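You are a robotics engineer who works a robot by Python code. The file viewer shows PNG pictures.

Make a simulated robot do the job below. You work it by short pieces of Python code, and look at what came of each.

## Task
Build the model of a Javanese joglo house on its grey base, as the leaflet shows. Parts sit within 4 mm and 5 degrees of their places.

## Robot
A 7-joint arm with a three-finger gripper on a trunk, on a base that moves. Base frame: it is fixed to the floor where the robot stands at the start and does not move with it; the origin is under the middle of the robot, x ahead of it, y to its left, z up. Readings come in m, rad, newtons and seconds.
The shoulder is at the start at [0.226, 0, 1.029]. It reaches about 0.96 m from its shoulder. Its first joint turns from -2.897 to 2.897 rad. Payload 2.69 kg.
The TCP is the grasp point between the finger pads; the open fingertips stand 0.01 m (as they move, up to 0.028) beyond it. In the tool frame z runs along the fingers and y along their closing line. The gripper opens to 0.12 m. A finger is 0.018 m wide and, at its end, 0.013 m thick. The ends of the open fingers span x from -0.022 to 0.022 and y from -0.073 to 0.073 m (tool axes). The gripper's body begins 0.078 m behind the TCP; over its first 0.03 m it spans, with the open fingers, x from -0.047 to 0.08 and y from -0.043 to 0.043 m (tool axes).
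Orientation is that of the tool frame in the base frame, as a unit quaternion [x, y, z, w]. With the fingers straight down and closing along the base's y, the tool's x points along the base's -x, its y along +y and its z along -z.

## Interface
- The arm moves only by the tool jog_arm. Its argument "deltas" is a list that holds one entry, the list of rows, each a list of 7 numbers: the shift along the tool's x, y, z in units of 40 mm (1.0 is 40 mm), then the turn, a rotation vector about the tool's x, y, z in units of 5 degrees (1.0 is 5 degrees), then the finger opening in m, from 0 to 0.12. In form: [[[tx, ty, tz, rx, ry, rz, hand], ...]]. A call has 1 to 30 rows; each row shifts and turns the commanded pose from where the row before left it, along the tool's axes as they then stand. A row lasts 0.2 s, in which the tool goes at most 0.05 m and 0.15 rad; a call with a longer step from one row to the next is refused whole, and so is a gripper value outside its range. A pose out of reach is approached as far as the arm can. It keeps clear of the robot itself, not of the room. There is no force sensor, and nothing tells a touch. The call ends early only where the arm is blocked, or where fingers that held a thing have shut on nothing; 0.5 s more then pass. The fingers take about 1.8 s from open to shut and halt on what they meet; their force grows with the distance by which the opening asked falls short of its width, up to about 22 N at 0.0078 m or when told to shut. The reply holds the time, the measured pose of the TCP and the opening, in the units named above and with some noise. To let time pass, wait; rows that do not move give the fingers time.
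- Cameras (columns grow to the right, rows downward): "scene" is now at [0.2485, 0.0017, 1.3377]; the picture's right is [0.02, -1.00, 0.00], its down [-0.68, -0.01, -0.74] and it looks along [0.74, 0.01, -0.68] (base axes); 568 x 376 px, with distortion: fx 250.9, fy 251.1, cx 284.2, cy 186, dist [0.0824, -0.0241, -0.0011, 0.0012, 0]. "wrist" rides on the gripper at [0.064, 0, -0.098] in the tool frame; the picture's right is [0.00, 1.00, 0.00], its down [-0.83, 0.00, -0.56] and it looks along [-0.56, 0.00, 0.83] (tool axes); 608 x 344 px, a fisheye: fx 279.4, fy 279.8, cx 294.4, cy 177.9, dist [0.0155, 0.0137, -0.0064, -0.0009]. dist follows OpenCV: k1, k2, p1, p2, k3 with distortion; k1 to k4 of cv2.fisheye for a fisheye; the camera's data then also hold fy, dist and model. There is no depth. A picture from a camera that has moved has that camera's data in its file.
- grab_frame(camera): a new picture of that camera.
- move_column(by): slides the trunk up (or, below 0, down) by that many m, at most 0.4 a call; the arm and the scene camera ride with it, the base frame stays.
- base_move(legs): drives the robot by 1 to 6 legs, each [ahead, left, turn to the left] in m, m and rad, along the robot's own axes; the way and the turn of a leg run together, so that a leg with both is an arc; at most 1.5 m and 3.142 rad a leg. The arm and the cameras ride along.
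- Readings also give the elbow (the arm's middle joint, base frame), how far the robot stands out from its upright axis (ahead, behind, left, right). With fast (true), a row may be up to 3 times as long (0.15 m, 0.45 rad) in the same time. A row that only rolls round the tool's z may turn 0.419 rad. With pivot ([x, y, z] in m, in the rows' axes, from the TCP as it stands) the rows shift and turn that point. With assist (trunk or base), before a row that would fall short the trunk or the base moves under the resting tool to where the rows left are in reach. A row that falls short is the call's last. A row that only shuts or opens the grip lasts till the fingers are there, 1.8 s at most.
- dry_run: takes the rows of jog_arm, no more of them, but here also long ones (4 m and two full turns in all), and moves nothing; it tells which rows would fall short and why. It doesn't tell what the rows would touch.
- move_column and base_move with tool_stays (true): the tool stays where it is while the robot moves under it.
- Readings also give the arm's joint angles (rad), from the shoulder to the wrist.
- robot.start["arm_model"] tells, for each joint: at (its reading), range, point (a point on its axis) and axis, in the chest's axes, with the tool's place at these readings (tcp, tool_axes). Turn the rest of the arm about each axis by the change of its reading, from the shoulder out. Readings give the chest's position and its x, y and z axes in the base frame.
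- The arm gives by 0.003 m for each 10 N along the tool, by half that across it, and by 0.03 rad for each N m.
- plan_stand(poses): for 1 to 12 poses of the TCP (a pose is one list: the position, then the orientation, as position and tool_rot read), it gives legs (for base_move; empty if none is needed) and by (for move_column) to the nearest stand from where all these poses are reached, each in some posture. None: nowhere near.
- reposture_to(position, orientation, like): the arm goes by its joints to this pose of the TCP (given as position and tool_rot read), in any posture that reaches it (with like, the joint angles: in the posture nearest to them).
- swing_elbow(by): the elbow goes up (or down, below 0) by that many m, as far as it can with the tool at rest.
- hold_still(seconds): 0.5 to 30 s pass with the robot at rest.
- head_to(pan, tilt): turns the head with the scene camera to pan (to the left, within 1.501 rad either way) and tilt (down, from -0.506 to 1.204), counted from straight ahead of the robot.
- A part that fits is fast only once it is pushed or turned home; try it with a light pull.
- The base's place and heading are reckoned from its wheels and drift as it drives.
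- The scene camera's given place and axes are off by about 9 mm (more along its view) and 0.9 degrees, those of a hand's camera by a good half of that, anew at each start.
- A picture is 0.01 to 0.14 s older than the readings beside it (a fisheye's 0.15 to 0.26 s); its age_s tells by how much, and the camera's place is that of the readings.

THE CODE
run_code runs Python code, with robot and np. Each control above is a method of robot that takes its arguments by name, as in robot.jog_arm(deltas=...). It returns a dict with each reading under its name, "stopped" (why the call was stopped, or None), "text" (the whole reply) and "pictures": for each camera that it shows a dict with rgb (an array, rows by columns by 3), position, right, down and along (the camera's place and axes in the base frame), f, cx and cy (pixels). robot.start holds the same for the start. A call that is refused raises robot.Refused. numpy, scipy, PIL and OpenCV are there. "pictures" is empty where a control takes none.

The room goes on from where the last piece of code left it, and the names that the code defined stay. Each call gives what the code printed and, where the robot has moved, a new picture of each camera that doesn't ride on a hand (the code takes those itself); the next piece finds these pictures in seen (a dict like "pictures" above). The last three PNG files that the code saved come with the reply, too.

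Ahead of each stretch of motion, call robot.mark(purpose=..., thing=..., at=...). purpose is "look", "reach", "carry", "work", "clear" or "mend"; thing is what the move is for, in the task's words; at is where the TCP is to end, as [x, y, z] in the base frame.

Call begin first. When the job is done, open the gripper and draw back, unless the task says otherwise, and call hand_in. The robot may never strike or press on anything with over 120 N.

Request:
begin()

```text
The code runs in /workdir/runs/start0.
time: 0.0
position: [0.4809, 0.1865, 1.0352]
tool_rot: [0.0, 1.0, 0.0, 0.0]
gripper_width: 0.1202
joint angles: [-1.749, 1.782, 0.941, 2.173, -2.135, -1.936, -0.599]
elbow: [0.1915, 0.3487, 1.1242]
trunk travel left (down, up): [-0.606, 0.007]
robot x, y, heading: [0.0016, 0.0024, -0.001]
stands out: [0.532, 0.306, 0.422, 0.306]
chest position: [0.1253, 0.0002, 1.0289]
chest axes: [[1.0, 0.0, 0.0], [0.0, 1.0, 0.0], [0.0, 0.0, 1.0]]
head pan, tilt: [0.017, 0.745]
at 0 s; pictures: scene
```

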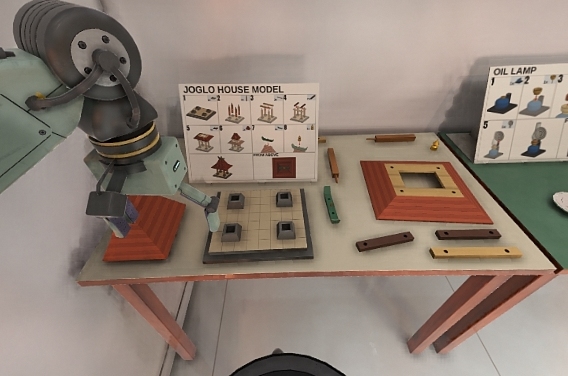

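```python
from PIL import Image
import cv2, json
print(robot.start.keys())
print({k:v for k,v in robot.start.items() if k not in('pictures',)})
s=robot.grab_frame(camera='scene'); print(s.keys())
p=s['pictures']['scene']; print({k:v for k,v in p.items() if k!='rgb'})
Image.fromarray(p['rgb']).resize((568*3,376*3),Image.LANCZOS).save('s.png')
w=robot.grab_frame(camera='wrist')['pictures']['wrist']; print({k:v for k,v in w.items() if k!='rgb'})
Image.fromarray(w['rgb']).resize((608*2,344*2),Image.LANCZOS).save('w.png')
```

```text
dict_keys(['stopped', 'text', 'time', 'position', 'tool_rot', 'gripper_width', 'joint angles', 'elbow', 'trunk travel left (down, up)', 'robot x, y, heading', 'stands out', 'chest position', 'chest axes', 'head pan, tilt', 'pictures', 'arm_model'])
{'stopped': None, 'text': 'time: 0.0\nposition: [0.4809, 0.1865, 1.0352]\ntool_rot: [0.0, 1.0, 0.0, 0.0]\ngripper_width: 0.1202\njoint angles: [-1.749, 1.782, 0.941, 2.173, -2.135, -1.936, -0.599]\nelbow: [0.1915, 0.3487, 1.1242]\ntrunk travel left (down, up): [-0.606, 0.007]\nrobot x, y, heading: [0.0016, 0.0024, -0.001]\nstands out: [0.532, 0.306, 0.422, 0.306]\nchest position: [0.1253, 0.0002, 1.0289]\nchest axes: [[1.0, 0.0, 0.0], [0.0, 1.0, 0.0], [0.0, 0.0, 1.0]]\nhead pan, tilt: [0.017, 0.745]', 'time': 0.0, 'position': [0.4809, 0.1865, 1.0352], 'tool_rot': [0.0, 1.0, 0.0, 0.0], 'gripper_width': 0.1202, 'joint angles': [-1.749, 1.782, 0.941, 2.173, -2.135, -1.936, -0.599], 'elbow': [0.1915, 0.3487, 1.1242], 'trunk travel left (down, up)': [-0.606, 0.007], 'robot x, y, heading': [0.0016, 0.0024, -0.001], 'stands out': [0.532, 0.306, 0.422, 0.306], 'chest position': [0.1253, 0.0002, 1.0289], 'chest axes': [[1.0, 0.0, 0.0], [0.0, 1.0, 0.0], [0.0, 0.0, 1.0]], 'head pan, tilt': [0.017, 0.745], 'arm_model':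 {'at': [-1.74952, 1.78216, 0.93986, 2.17241, -2.13489, -1.93557, -0.599], 'range': [[-2.86234, 2.86234], [-1.15192, 2.16421], [-2.56563, 2.56563], [0.03491, 2.56563], [-2.86234, 2.86234], [-2.00713, 2.00713], [-3.00197, 3.00197]], 'point': [[0.1, 0.0, 0.1], [0.1, 0.0, 0.0], [0.0812, 0.1039, 0.0227], [0.0663, 0.3472, 0.0959], [0.1664, 0.3149, 0.1546], [0.3553, 0.186, 0.2419], [0.3553, 0.186, 0.1719]], 'axis': [[0.0, 0.0, -1.0], [0.9841, 0.1777, 0.0], [-0.1737, 0.9622, 0.2097], [0.5504, 0.2715, -0.7895], [0.7716, -0.5266, 0.3568], [-0.5638, -0.8259, 0.0002], [0.0, -0.0002, -1.0]], 'slides': [False, False, False, False, False, False, False], 'tcp': [0.3553, 0.186, 0.0065], 'tool_axes': [[-1.0, -0.0001, 0.0], [-0.0001, 1.0, -0.0002], [0.0, -0.0002, -1.0]]}}
dict_keys(['stopped', 'text', 'taken', 'pictures'])
{'position': array([0.2485, 0.0017, 1.3377]), 'right': array([ 0.0176, -0.9998,  0.    ]), 'down': array([-0.6775, -0.012 , -0.7354]), 'along': array([ 0.7353,  0.013 , -0.6776]), 'f': 250.9, 'cx': 284.2, 'cy': 186.0, 'fy': 251.1, 'dist': array([ 0.0824, -0.0241, -0.0011,  0.0012,  0.    ]), 'model': 'radial', 'age_s': 0.033}
{'position': array([0.4164, 0.1867, 1.1328]), 'right': array([-4.9e-03,  1.0e+00,  4.0e-04]), 'down': array([0.8313, 0.0038, 0.5559]), 'along': array([ 0.5559,  0.0031, -0.8313]), 'f': 279.4, 'cx': 294.4, 'cy': 177.9, 'fy': 279.8, 'dist': array([ 0.0155,  0.0137, -0.0064, -0.0009]), 'model': 'fisheye', 'age_s': 0.2}
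at 0 s; pictures: s.png, w.png
```

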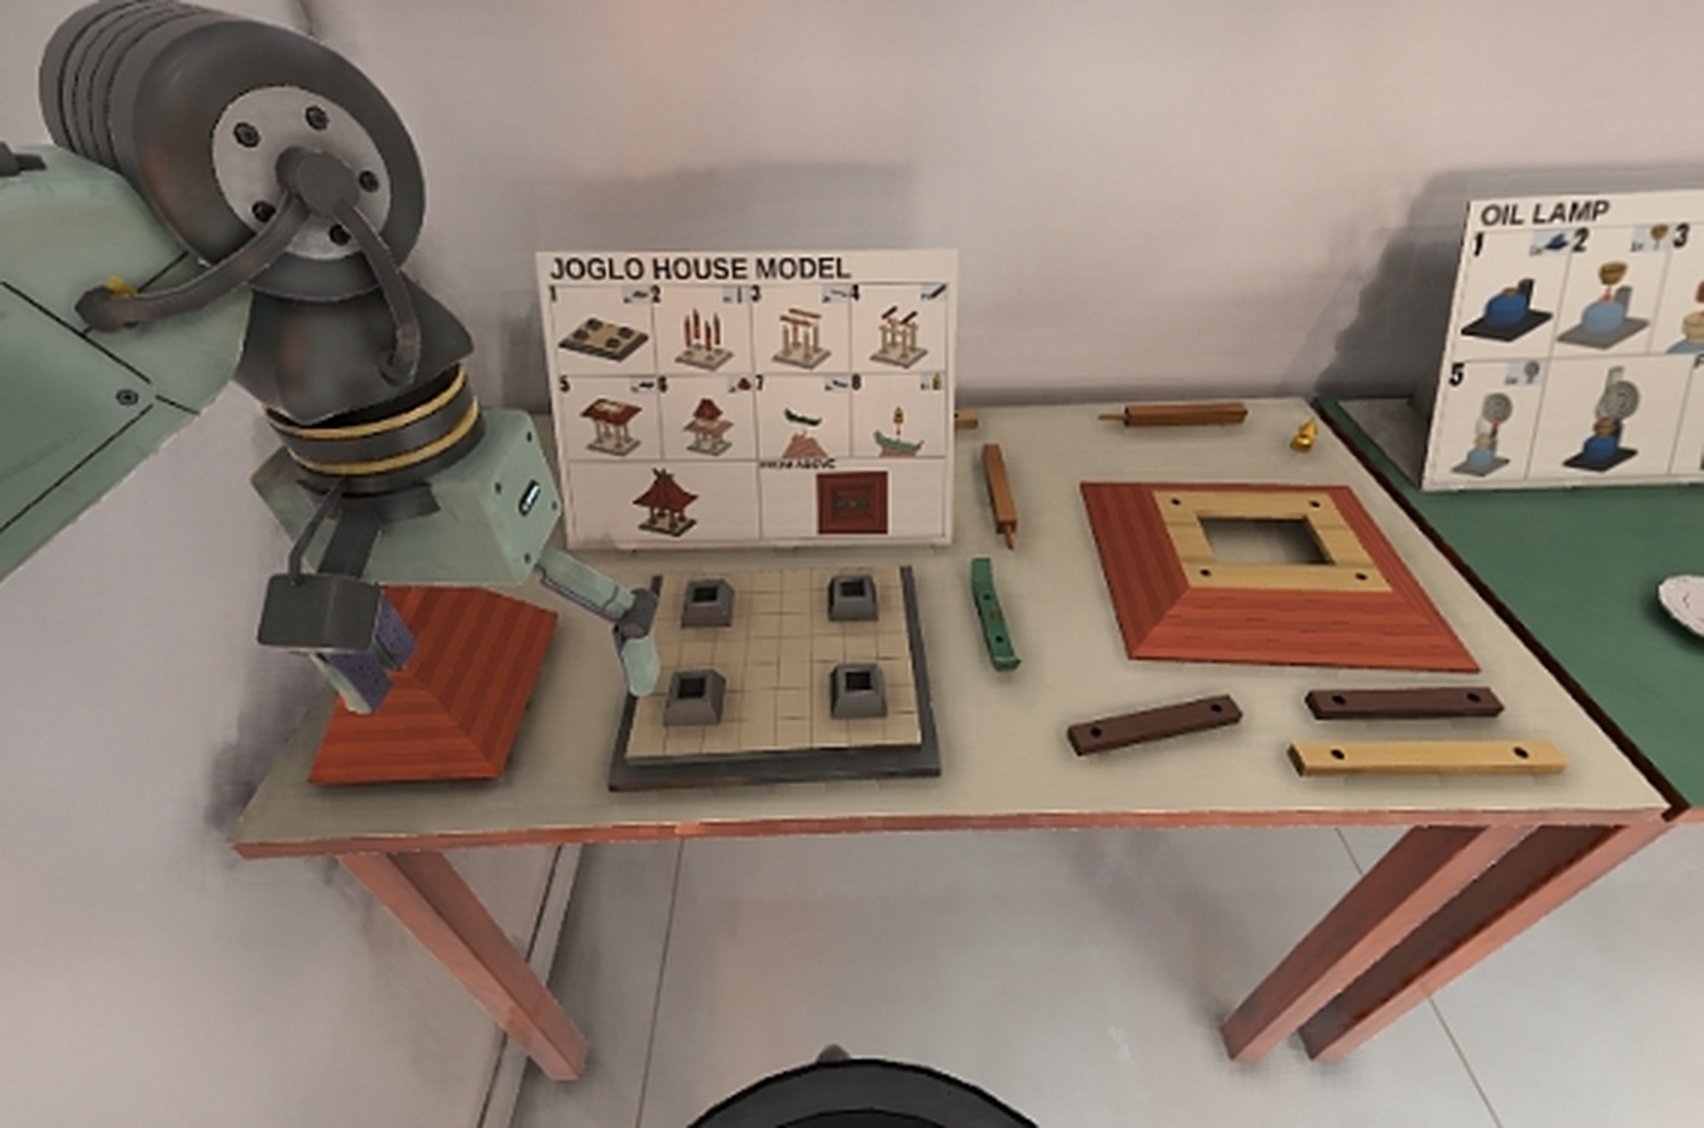

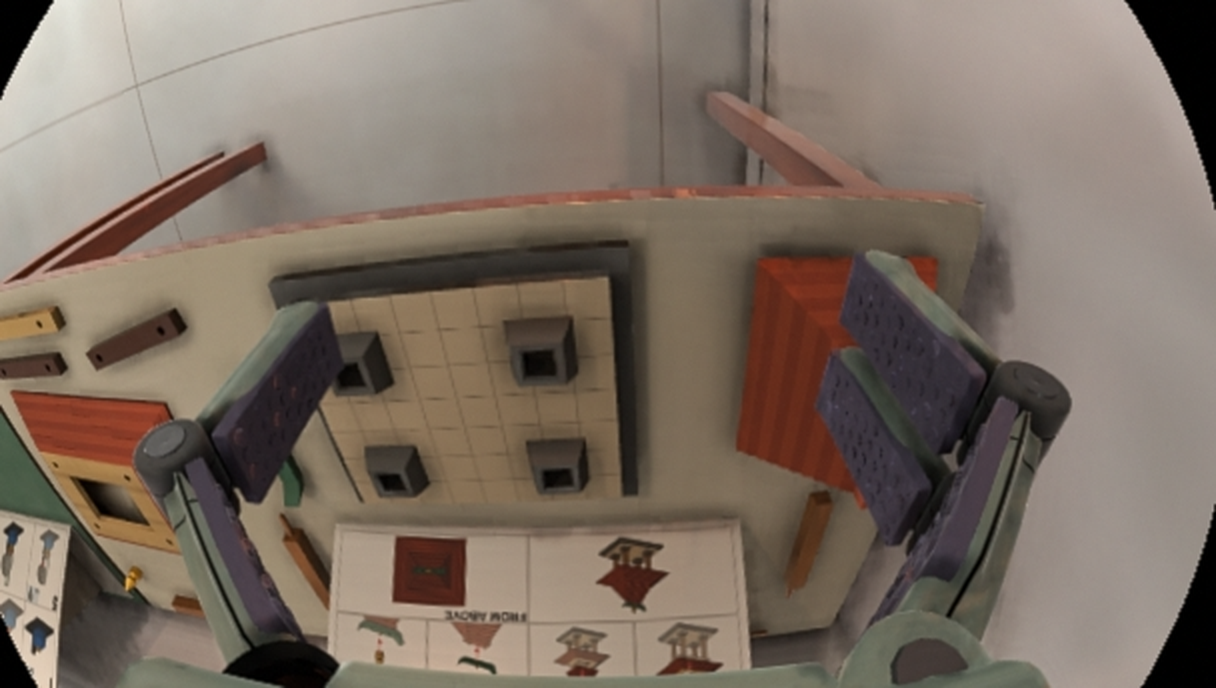

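```python
from scipy.spatial.transform import Rotation as Rot, Slerp
def grab(cam,n=6):
    ps=[robot.grab_frame(camera=cam)['pictures'][cam] for _ in range(n)]
    p=dict(ps[-1]); p['rgb']=np.mean([q['rgb'].astype(float) for q in ps],0)
    for k in ['position','right','down','along']: p[k]=np.mean([q[k] for q in ps],0)
    return p
def crop(p,x0,y0,x1,y1,k,name,grid=True,gam=1.0):
    from PIL import ImageDraw
    a=np.clip(p['rgb'] if isinstance(p,dict) else p,0,255)
    a=(255*(a/255.)**gam).astype(np.uint8)
    im=Image.fromarray(a[y0:y1,x0:x1]).resize(((x1-x0)*k,(y1-y0)*k),Image.BICUBIC)
    if grid:
        d=ImageDraw.Draw(im); st=10 if k>=5 else (20 if k>=3 else 50)
        for x in range((x0//st+1)*st,x1,st):
            X=(x-x0+.5)*k; d.line([X,0,X,8],fill=(0,255,255)); d.text((X+2,8),str(x),fill=(0,255,255))
            for y in range((y0//st+1)*st,y1,st):
                Y=(y-y0+.5)*k; d.point([X,Y],fill=(0,255,255));d.point([X-1,Y],fill=(0,255,255));d.point([X,Y-1],fill=(0,255,255));d.point([X-1,Y-1],fill=(0,255,255))
        for y in range((y0//st+1)*st,y1,st):
            Y=(y-y0+.5)*k; d.line([0,Y,8,Y],fill=(0,255,255)); d.text((10,Y-5),str(y),fill=(0,255,255))
    im.save(name); return im
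S0=grab('scene',12); W0=grab('wrist',12)
crop(S0,175,80,325,190,10,'a.png',False)
crop(W0['rgb'][::-1,::-1],220,0,450,100,6,'b.png',False)
print(W0['position'],S0['position'])
```

```text
[0.4164 0.1867 1.1328] [0.2485 0.0017 1.3377]
at 0 s; pictures: a.png, b.png
```

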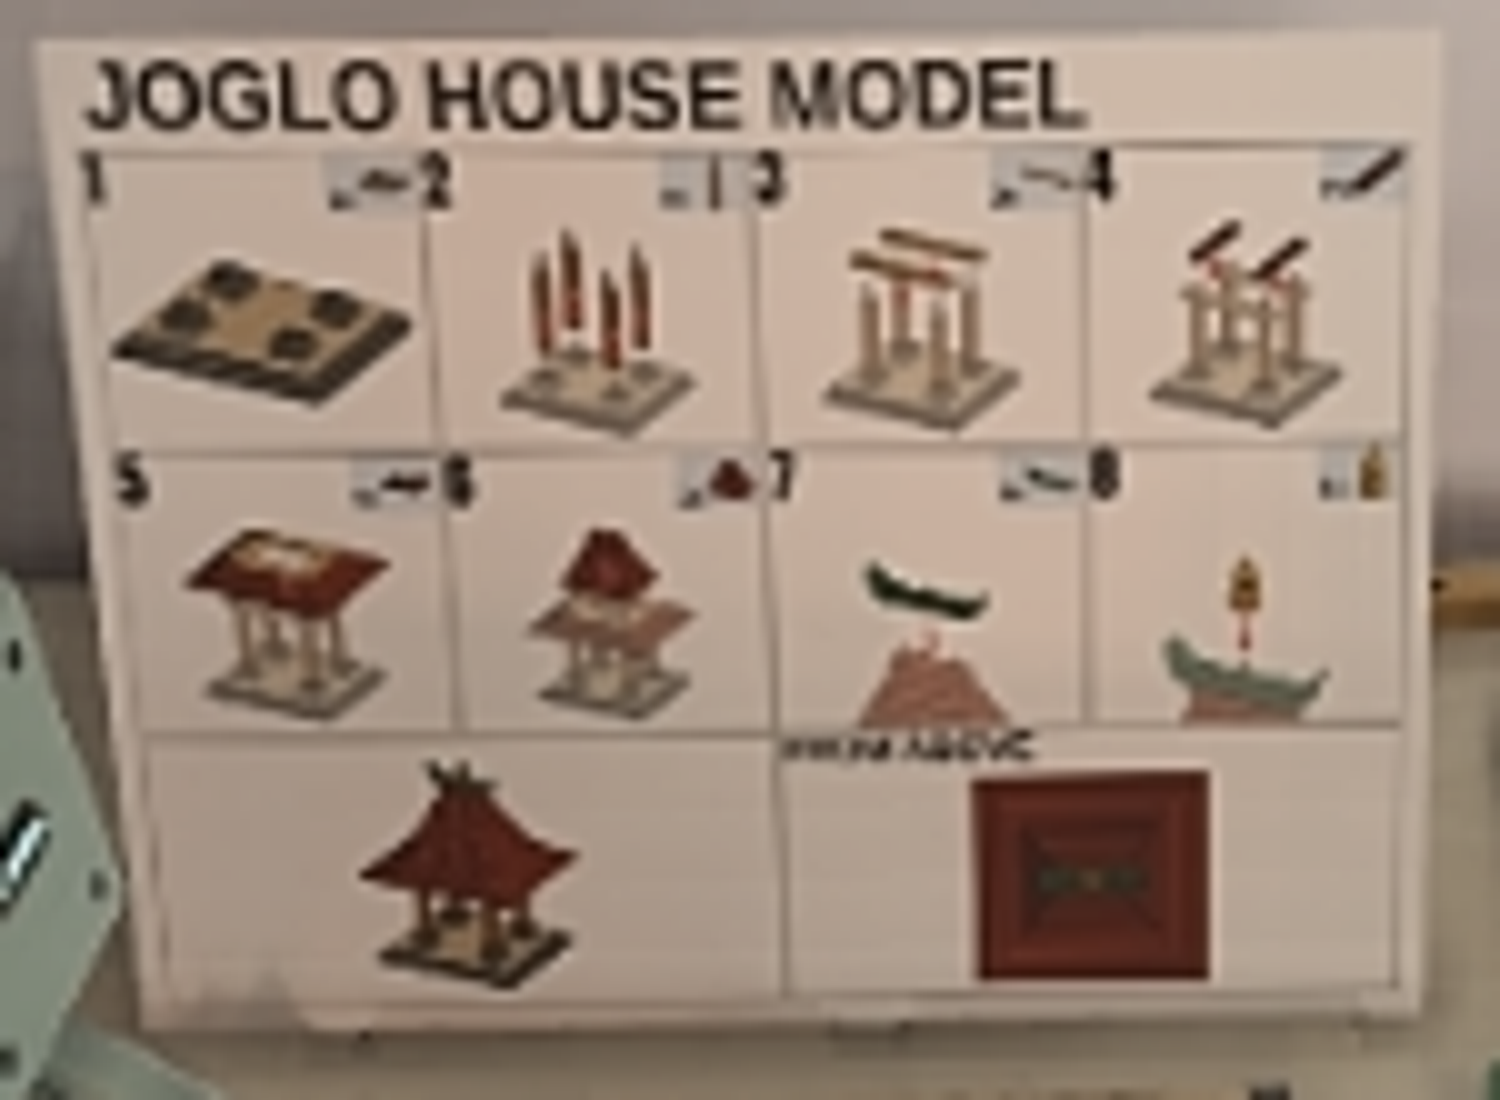

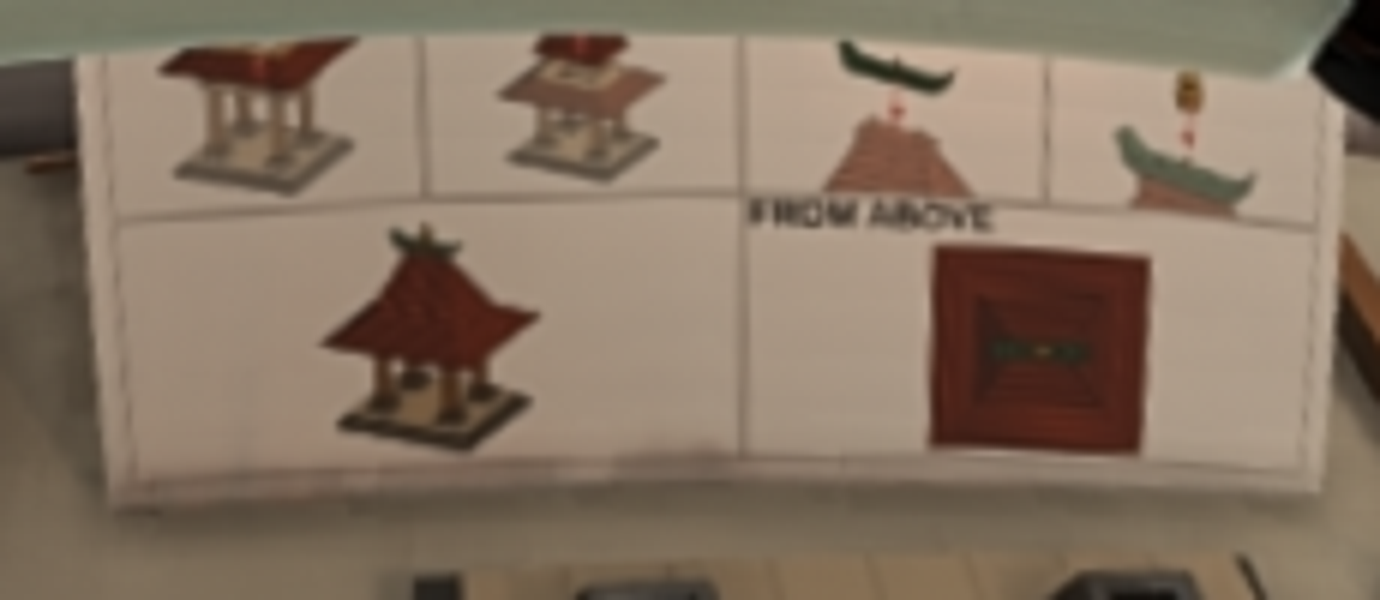

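```python
crop(S0,195,175,355,275,9,'a.png',gam=0.8)
crop(W0,125,105,335,265,7,'b.png',gam=0.8)
crop(S0,345,120,545,280,7,'c.png',gam=0.8)
```

```text
at 0 s; pictures: a.png, b.png, c.png
```

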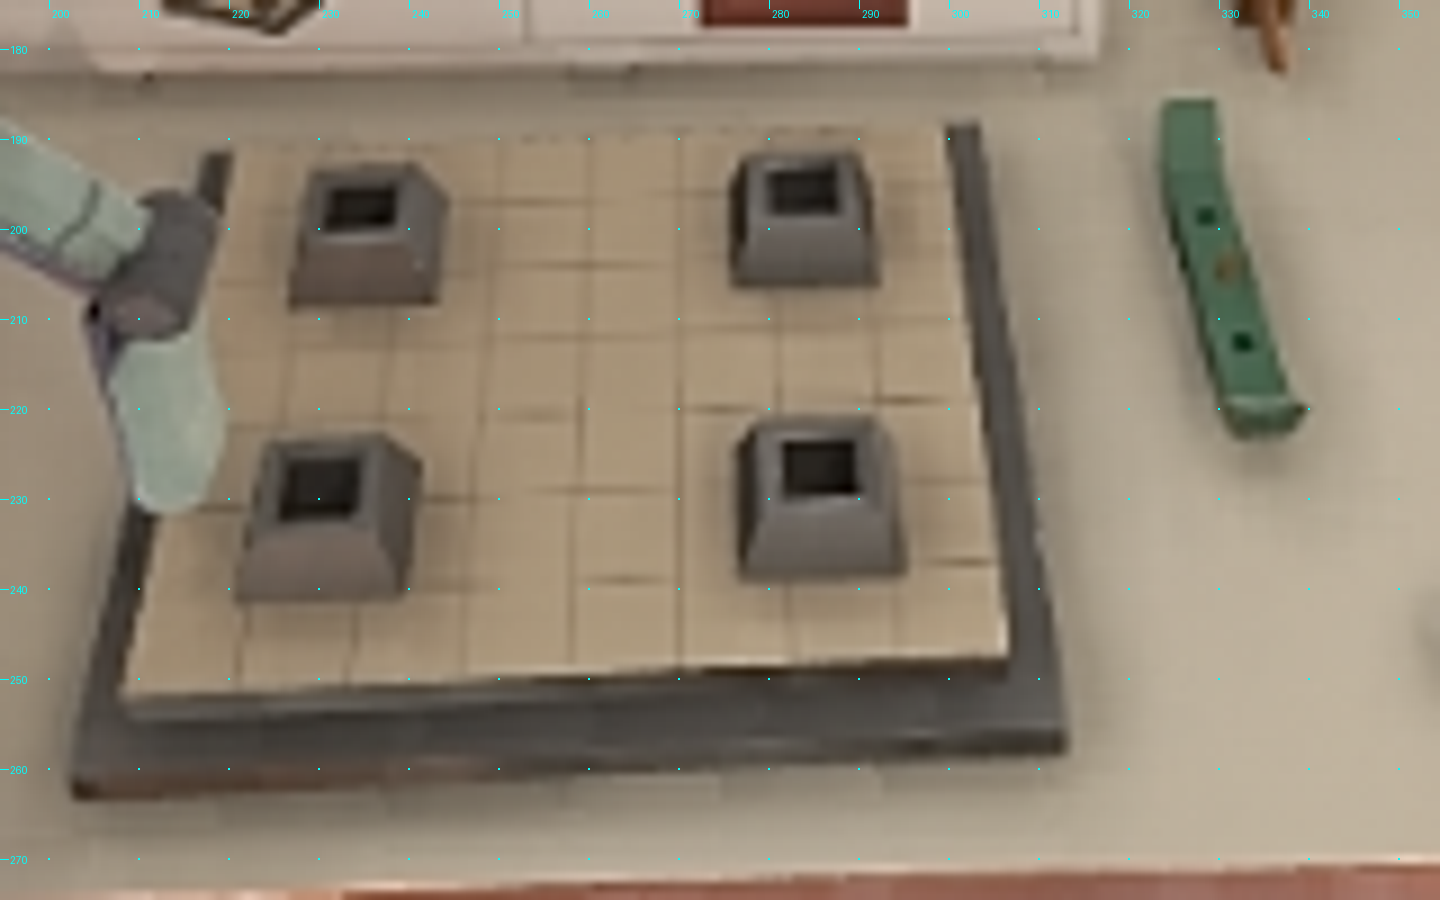

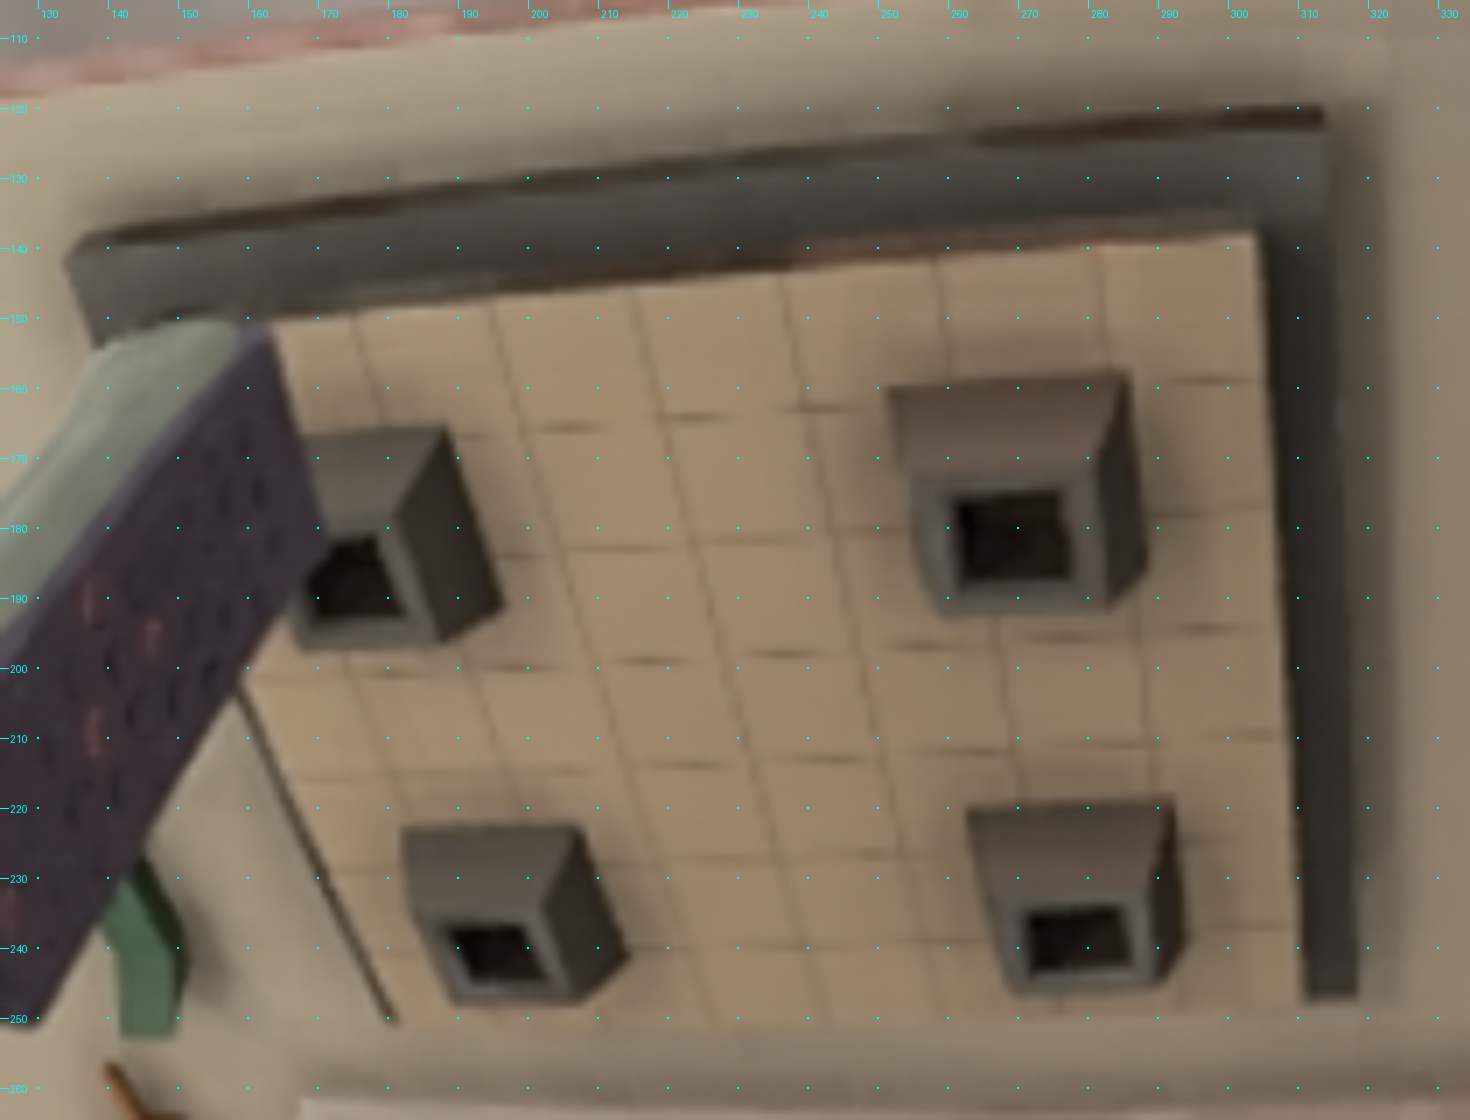

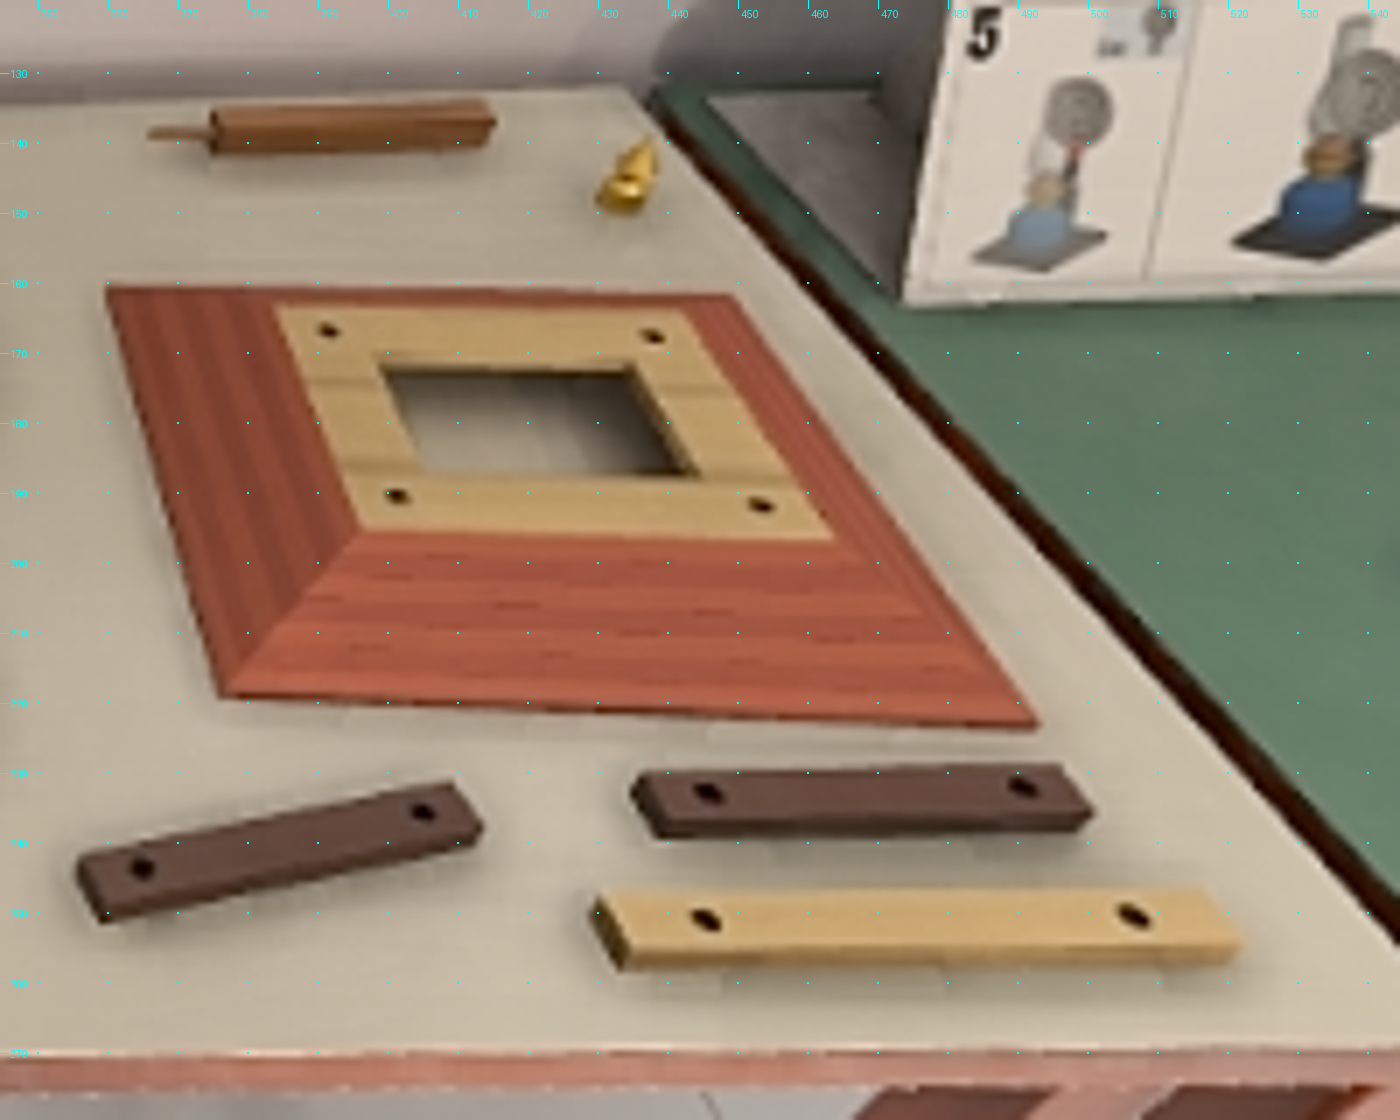

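```python
np.set_printoptions(precision=4,suppress=True,linewidth=160)
def Kof(p): return np.array([[p['f'],0,p['cx']],[0,p['fy'],p['cy']],[0,0,1.]])
def Rof(p):
    M=np.stack([p['right'],p['down'],p['along']],1); U,_,V=np.linalg.svd(M); return U@V
def camray(p,uv):
    uv=np.array(uv,float).reshape(-1,2)
    if p['model']=='fisheye':
        x=(uv[:,0]-p['cx'])/p['f']; y=(uv[:,1]-p['cy'])/p['fy']; td=np.hypot(x,y); t=td.copy(); k=p['dist']
        for _ in range(20): t=td/(1+k[0]*t**2+k[1]*t**4+k[2]*t**6+k[3]*t**8)
        s=np.sin(t)/np.maximum(td,1e-9); d=np.stack([x*s,y*s,np.cos(t)],1)
    else:
        n=cv2.undistortPoints(uv.reshape(-1,1,2),Kof(p),p['dist']).reshape(-1,2); d=np.c_[n,np.ones(len(n))]; d/=np.linalg.norm(d,axis=1)[:,None]
    return d
def camproj(p,Xc):
    Xc=np.array(Xc,float).reshape(-1,3)
    if p['model']=='fisheye':
        r=np.hypot(Xc[:,0],Xc[:,1]); t=np.arctan2(r,Xc[:,2]);k=p['dist']; td=t*(1+k[0]*t**2+k[1]*t**4+k[2]*t**6+k[3]*t**8); s=td/np.maximum(r,1e-9)
        return np.stack([p['cx']+p['f']*Xc[:,0]*s,p['cy']+p['fy']*Xc[:,1]*s],1)
    return cv2.projectPoints(Xc,np.zeros(3),np.zeros(3),Kof(p),p['dist'])[0].reshape(-1,2)
COR={'fisheye':np.zeros(6),'radial':np.zeros(6)}
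def pose(p,c=None):
    c=COR[p['model']] if c is None else c
    R=Rof(p); return R@Rot.from_rotvec(c[3:]).as_matrix(), p['position']+R@c[:3]
def ray(p,uv):
    R,o=pose(p); return o,(camray(p,uv)@R.T)
def proj(p,X,c=None):
    R,o=pose(p,c); return camproj(p,(np.array(X,float).reshape(-1,3)-o)@R)
def onz(p,uv,z):
    o,d=ray(p,uv); return np.squeeze(o+d*((z-o[2])/d[:,2])[:,None])
def tri(*obs):
    A=np.zeros((3,3));b=np.zeros(3)
    for p,uv in obs:
        o,d=ray(p,uv); d=d[0]; M=np.eye(3)-np.outer(d,d); A+=M;b+=M@o
    X=np.linalg.solve(A,b); return X,[np.round(proj(p,X)[0]-uv,1) for p,uv in obs]
def px(X,Y,x0,y0,k): return (x0+X/k-.5,y0+Y/k-.5)
a=lambda X,Y:px(X,Y,195,175,9); b=lambda X,Y:px(X,Y,125,105,7); c=lambda X,Y:px(X,Y,345,120,7)
pairs={'sNL':(a(319,489),b(1012,536)),'sFL':(a(360,206),b(1079,940)),'sFR':(a(803,191),b(497,953)),'sNR':(a(820,467),b(348,577)),
'tileNL':(a(121,697),b(1257,233)),'baseNLtop':(a(71,780),b(1328,130)),'baseNRtop':(a(1067,731),b(65,261)),'baseFLtop':(a(205,154),b(1358,998))}
for k,(u,v) in pairs.items(): print(k,tri((S0,u),(W0,v)))
crop(W0,0,140,180,330,6,'a.png',gam=0.8)
crop(W0,350,90,510,330,5,'b.png',gam=0.8)
crop(S0,70,170,220,290,8,'c.png',gam=0.8)
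```

```text
sNL (array([0.6463, 0.1507, 0.8091]), [array([-0.6,  2.6]), array([-0.8,  4.6])])
sFL (array([0.7797, 0.1613, 0.792 ]), [array([0.2, 1.7]), array([0.3, 2.8])])
sFR (array([0.776 , 0.012 , 0.8059]), [array([0.1, 1.5]), array([0.2, 2.5])])
sNR (array([0.6539, 0.0058, 0.8136]), [array([-0.2,  2.2]), array([-0.4,  3.8])])
tileNL (array([0.585 , 0.1973, 0.7968]), [array([-1.8,  3. ]), array([-2.5,  5.3])])
baseNLtop (array([0.5694, 0.2106, 0.7817]), [array([-2.2,  3. ]), array([-3.,  5.])])
baseNRtop (array([ 0.5894, -0.0628,  0.7834]), [array([-0.4,  2. ]), array([-0.6,  3. ])])
baseFLtop (array([0.8635, 0.241 , 0.7352]), [array([0.2, 1.3]), array([0.4, 2. ])])
at 0 s; pictures: a.png, b.png, c.png
```

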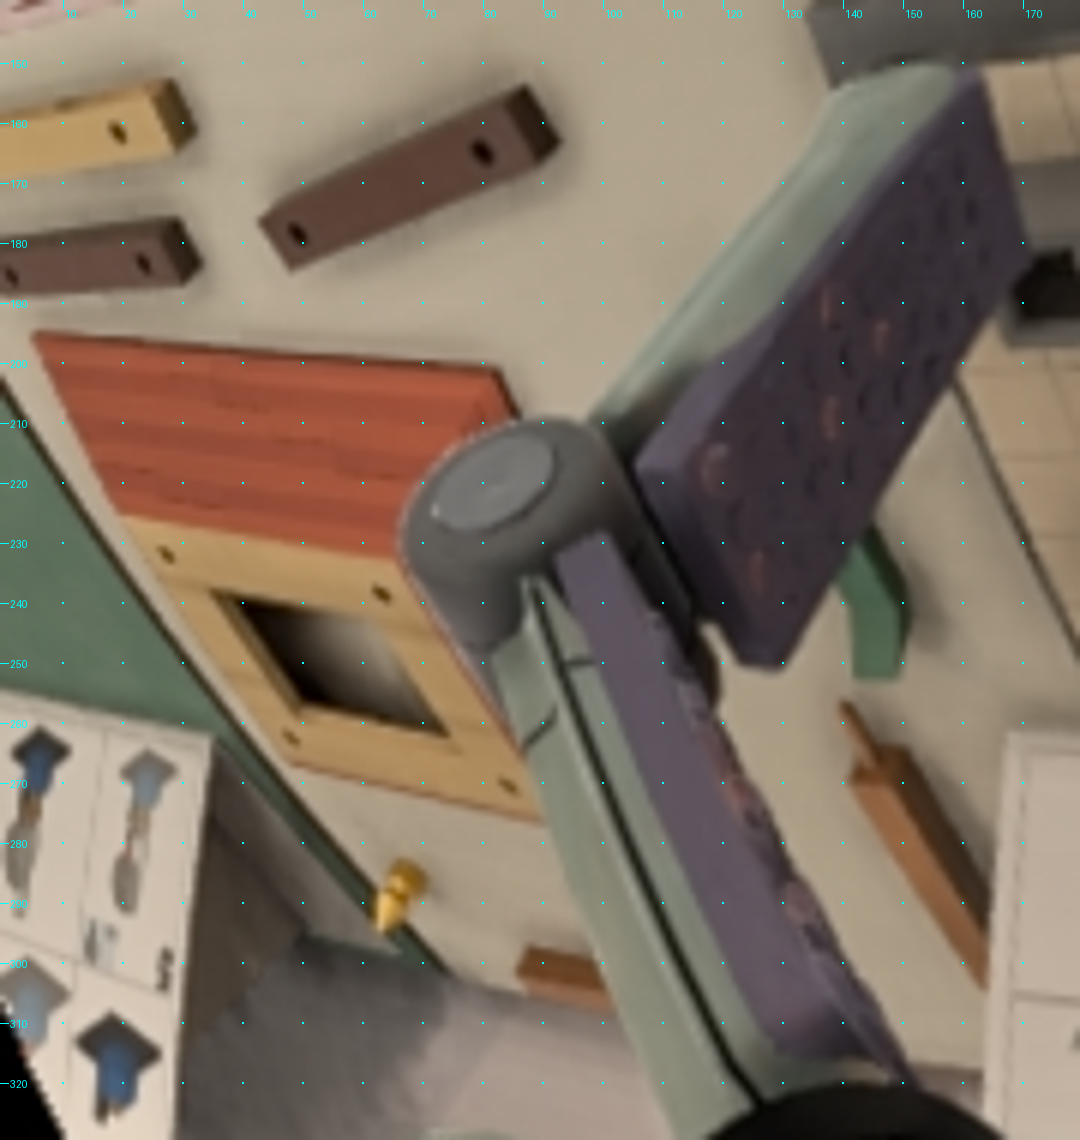

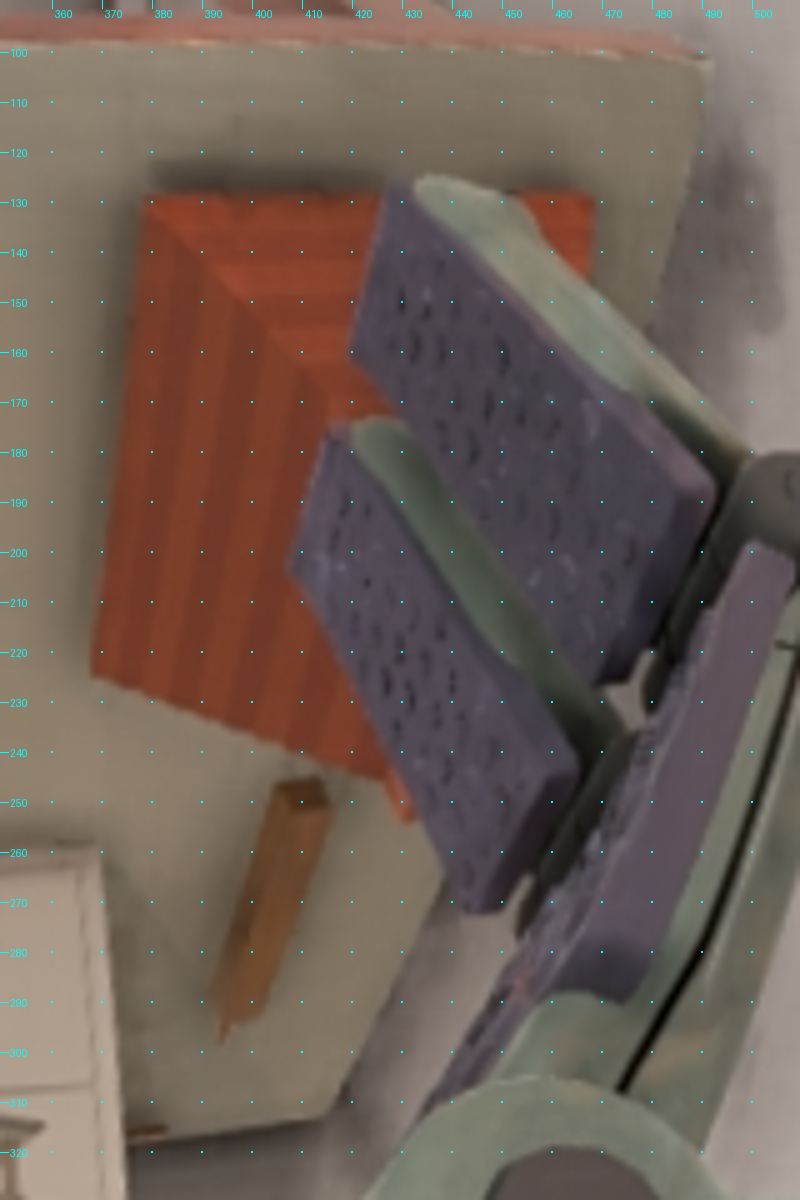

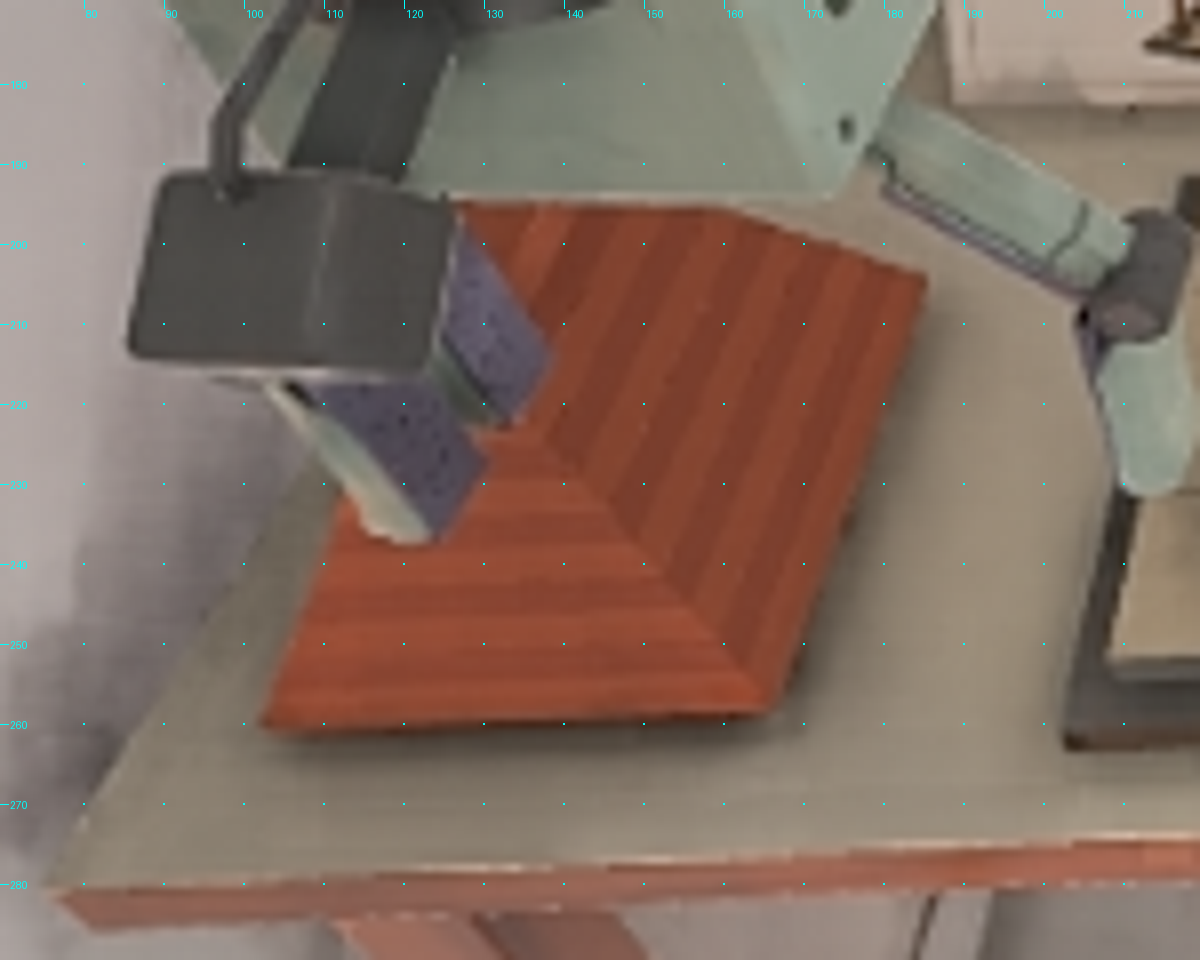

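```python
from scipy.optimize import least_squares
P={'S0':S0,'W0':W0}; OBS={}
def add(name,pic,uv,s=0.4): OBS.setdefault(name,{})[pic]=(np.array(uv,float),s)
for k,(u,v) in pairs.items():
    if k!='baseFLtop': add(k,'S0',u); add(k,'W0',v,0.5 if k!='sNR' else 1)
d=lambda X,Y:px(X,Y,0,140,6); e=lambda X,Y:px(X,Y,350,90,5); f_=lambda X,Y:px(X,Y,70,170,8)
for k,u,v in [('d1a',c(142,868),d(482,152)),('d1b',c(422,812),d(297,233)),('d2a',c(708,793),d(143,263)),('d2b',c(1022,787),d(11,275)),('y1a',c(706,919),d(118,131)),
 ('rNL',c(398,496),d(381,594)),('rNR',c(762,506),d(167,554)),('rFL',c(329,331),d(508,786)),('rFR',c(653,336),d(291,739)),('rcNL',c(219,692),d(495,372)),('rcNR',c(1039,722),d(33,335)),('fintip',c(653,137),d(383,932)),
 ('uNR',f_(772,709),e(143,195)),('uNL',f_(260,721),e(596,193)),('uFR',f_(927,277),e(90,675)),('tabNL',f_(45,888),e(712,62)),('p1tip',a(1280,68),d(845,706))]:
    add(k,'S0',u); add(k,'W0',v,0.5)
GROUPS=[['sNL','sFL','sFR','sNR'],['d1a','d1b','d2a','d2b'],['rNL','rNR','rFL','rFR'],['rcNL','rcNR'],['uNR','uNL','uFR'],['baseNLtop','baseNRtop']]
X={}
def BA(verbose=True):
    names=[n for n in OBS if len(OBS[n])>=2]; idx={n:i for i,n in enumerate(names)}
    pics=sorted({k for n in names for k in OBS[n]}); pi={k:i for i,k in enumerate(pics)}
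    x0=np.r_[COR['fisheye'],COR['radial'],np.zeros(6*len(pics)),np.concatenate([tri(*[(P[k],v[0]) for k,v in OBS[n].items()])[0] for n in names])]
    by={k:[(idx[n],)+OBS[n][k] for n in names if k in OBS[n]] for k in pics}
    by={k:(np.array([t[0] for t in v]),np.array([t[1] for t in v]),np.array([t[2] for t in v])) for k,v in by.items()}
    o=12+6*len(pics)
    def res(x):
        r=[x[:3]/0.003,x[3:6]/0.006,x[6:9]/0.007,x[9:12]/0.011]; Xs=x[o:].reshape(-1,3)
        for k in pics:
            dl=x[12+6*pi[k]:18+6*pi[k]]; r+= [dl[:3]/0.0003,dl[3:]/0.001]
            cc=(x[:6] if P[k]['model']=='fisheye' else x[6:12])+dl
            i,uv,s=by[k]; r.append(((proj(P[k],Xs[i],cc)-uv)/s[:,None]).ravel())
        for g in GROUPS:
            z=np.array([Xs[idx[n],2] for n in g if n in idx])
            if len(z)>1: r.append((z-z.mean())/0.0002)
        return np.concatenate(r)
    s=least_squares(res,x0,x_scale=0.001,loss='soft_l1',f_scale=2); x=s.x
    cov=np.linalg.inv(s.jac.T@s.jac); sd=np.sqrt(np.diag(cov))
    COR['fisheye']=x[:6];COR['radial']=x[6:12]
    print('cost',s.cost,len(s.fun)-len(x));print('wrist',x[:6],sd[:6]);print('scene',x[6:12],sd[6:12])
    for n in names:
        X[n]=x[o+3*idx[n]:o+3*idx[n]+3]
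        if verbose: print(n,X[n],sd[o+3*idx[n]:o+3*idx[n]+3],{k:np.round(proj(P[k],X[n])[0]-v[0],1).tolist() for k,v in OBS[n].items()})
BA()
```

```text
cost 6.119716796733764 43
wrist [-0.0003  0.0008  0.0001 -0.0014 -0.0032  0.002 ] [0.0029 0.0029 0.0029 0.0053 0.0048 0.0053]
scene [-0.0017  0.0043 -0.0016 -0.0061 -0.016  -0.0063] [0.0053 0.004  0.0063 0.0061 0.0073 0.0053]
sNL [0.6238 0.1534 0.8327] [0.0066 0.0035 0.0087] {'S0': [0.1, 0.1], 'W0': [0.1, 0.0]}
sFL [0.7321 0.1621 0.8327] [0.0091 0.0038 0.0087] {'S0': [-0.0, 0.1], 'W0': [-0.0, 0.1]}
sFR [0.7425 0.0249 0.8327] [0.0094 0.0051 0.0087] {'S0': [-0.1, 0.1], 'W0': [-0.1, 0.1]}
sNR [0.635  0.0163 0.8327] [0.007  0.005  0.0087] {'S0': [-0.1, 0.1], 'W0': [-0.3, 0.3]}
tileNL [0.571  0.1985 0.8126] [0.0058 0.0036 0.0097] {'S0': [-0.0, -0.0], 'W0': [-0.0, -0.0]}
baseNLtop [0.5571 0.2117 0.7964] [0.0054 0.0038 0.0095] {'S0': [-0.2, -0.3], 'W0': [-0.2, -0.2]}
baseNRtop [ 0.5783 -0.0522  0.7965] [0.0059 0.0063 0.0095] {'S0': [0.2, -0.3], 'W0': [0.2, -0.4]}
d1a [ 0.6145 -0.1807  0.8001] [0.0069 0.0092 0.0096] {'S0': [-0.1, -0.0], 'W0': [-0.1, -0.0]}
d1b [ 0.6426 -0.285   0.8001] [0.0078 0.0118 0.0096] {'S0': [-0.0, 0.0], 'W0': [-0.0, 0.0]}
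d2a [ 0.6556 -0.3876  0.8001] [0.0083 0.0145 0.0096] {'S0': [-0.0, -0.0], 'W0': [0.1, -0.0]}
d2b [ 0.6629 -0.4957  0.8001] [0.0088 0.0175 0.0096] {'S0': [-0.0, 0.0], 'W0': [-0.0, 0.0]}
y1a [ 0.6027 -0.3646  0.7994] [0.0072 0.014  0.0098] {'S0': [-0.0, 0.1], 'W0': [-0.0, 0.1]}
rNL [ 0.7815 -0.3112  0.8253] [0.011  0.0127 0.0093] {'S0': [0.0, 0.0], 'W0': [0.1, -0.0]}
rNR [ 0.7796 -0.4494  0.8253] [0.0113 0.0164 0.0093] {'S0': [-0.1, 0.0], 'W0': [-0.2, 0.1]}
rFL [ 0.8895 -0.3129  0.8253] [0.0137 0.013  0.0093] {'S0': [-0.0, 0.0], 'W0': [-0.1, 0.0]}
rFR [ 0.8886 -0.4513  0.8253] [0.014  0.0166 0.0093] {'S0': [-0.1, -0.1], 'W0': [-0.0, -0.1]}
rcNL [ 0.7048 -0.2311  0.7893] [0.0091 0.0107 0.0101] {'S0': [0.0, 0.1], 'W0': [0.0, 0.1]}
rcNR [ 0.7018 -0.5279  0.7893] [0.0098 0.0186 0.0101] {'S0': [-0.1, 0.1], 'W0': [-0.1, 0.2]}
fintip [ 1.0544 -0.5165  0.8231] [0.0192 0.0193 0.0103] {'S0': [-0.1, -0.1], 'W0': [-0.0, -0.1]}
uNR [0.5605 0.2968 0.8016] [0.0057 0.0051 0.0103] {'S0': [-0.1, -0.2], 'W0': [-0.1, -0.2]}
uNL [0.5529 0.4394 0.8016] [0.0058 0.0084 0.0103] {'S0': [0.0, 0.6], 'W0': [0.1, 0.5]}
uFR [0.7325 0.308  0.8016] [0.01   0.0056 0.0103] {'S0': [-0.1, -0.1], 'W0': [-0.1, -0.0]}
tabNL [0.5132 0.4842 0.7834] [0.0053 0.0101 0.0115] {'S0': [-0.1, 0.0], 'W0': [-0.0, 0.0]}
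p1tip [ 0.8472 -0.1408  0.7947] [0.0125 0.0089 0.0101] {'S0': [-0.0, -0.1], 'W0': [-0.0, -0.1]}
at 0 s; pictures: none, as the robot has not moved
```

```python
def ortho(p,x0,x1,y0,y1,z,res,name=None,step=0.05,gam=0.8):
    from PIL import ImageDraw
    xs=np.arange(x1,x0,-res); ys=np.arange(y1,y0,-res); G=np.stack([np.repeat(xs,len(ys)),np.tile(ys,len(xs)),np.full(len(xs)*len(ys),z)],1)
    uv=proj(p,G).reshape(len(xs),len(ys),2).astype(np.float32)
    im=cv2.remap(p['rgb'].astype(np.float32),uv[...,0],uv[...,1],cv2.INTER_CUBIC)
    im=Image.fromarray((255*(np.clip(im,0,255)/255)**gam).astype(np.uint8)); dd=ImageDraw.Draw(im)
    for x in np.arange(np.ceil(x0/step)*step,x1,step):
        dd.text((2,(x1-x)/res-5),'%.3f'%x,fill=(0,255,255))
        for y in np.arange(np.ceil(y0/step)*step,y1,step):
            U,V=(y1-y)/res,(x1-x)/res; dd.rectangle([U-1,V-1,U+1,V+1],fill=(0,255,255))
    for y in np.arange(np.ceil(y0/step)*step,y1,step): dd.text(((y1-y)/res-12,2),'%.3f'%y,fill=(0,255,255))
    if name: im.save(name)
    return im
ortho(S0,0.45,1.25,-0.7,0.6,0.795,0.001,'a.png'); ortho(W0,0.45,1.25,-0.7,0.6,0.795,0.001,'b.png')
g=lambda X,Y:px(X,Y,175,80,10)
bl=onz(S0,g(140,1030),0.786); br=onz(S0,g(1420,1015),0.786); print(bl,br,np.linalg.norm(bl-br))
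for z in [0.98,1.0,1.02,1.04,1.06]:
    tl=onz(S0,g(35,40),z); tr=onz(S0,g(1443,30),z); print(tl,tr,np.linalg.norm(tl-tr))
crop(S0,305,120,445,200,10,'c.png',gam=0.8)
```

```text
[0.8413 0.337  0.786 ] [ 0.86   -0.0782  0.786 ] 0.4156504163578342
[1.1494 0.415  0.98  ] [ 1.1762 -0.088   0.98  ] 0.5036920057628582
[1.0985 0.3919 1.    ] [ 1.1238 -0.0828  1.    ] 0.4753638754472086
[1.0476 0.3687 1.02  ] [ 1.0714 -0.0777  1.02  ] 0.44703574513155914
[0.9967 0.3456 1.04  ] [ 1.0189 -0.0726  1.04  ] 0.41870761481590946
[0.9458 0.3224 1.06  ] [ 0.9665 -0.0674  1.06  ] 0.3903794845002599
at 0 s; pictures: a.png, b.png, c.png
```

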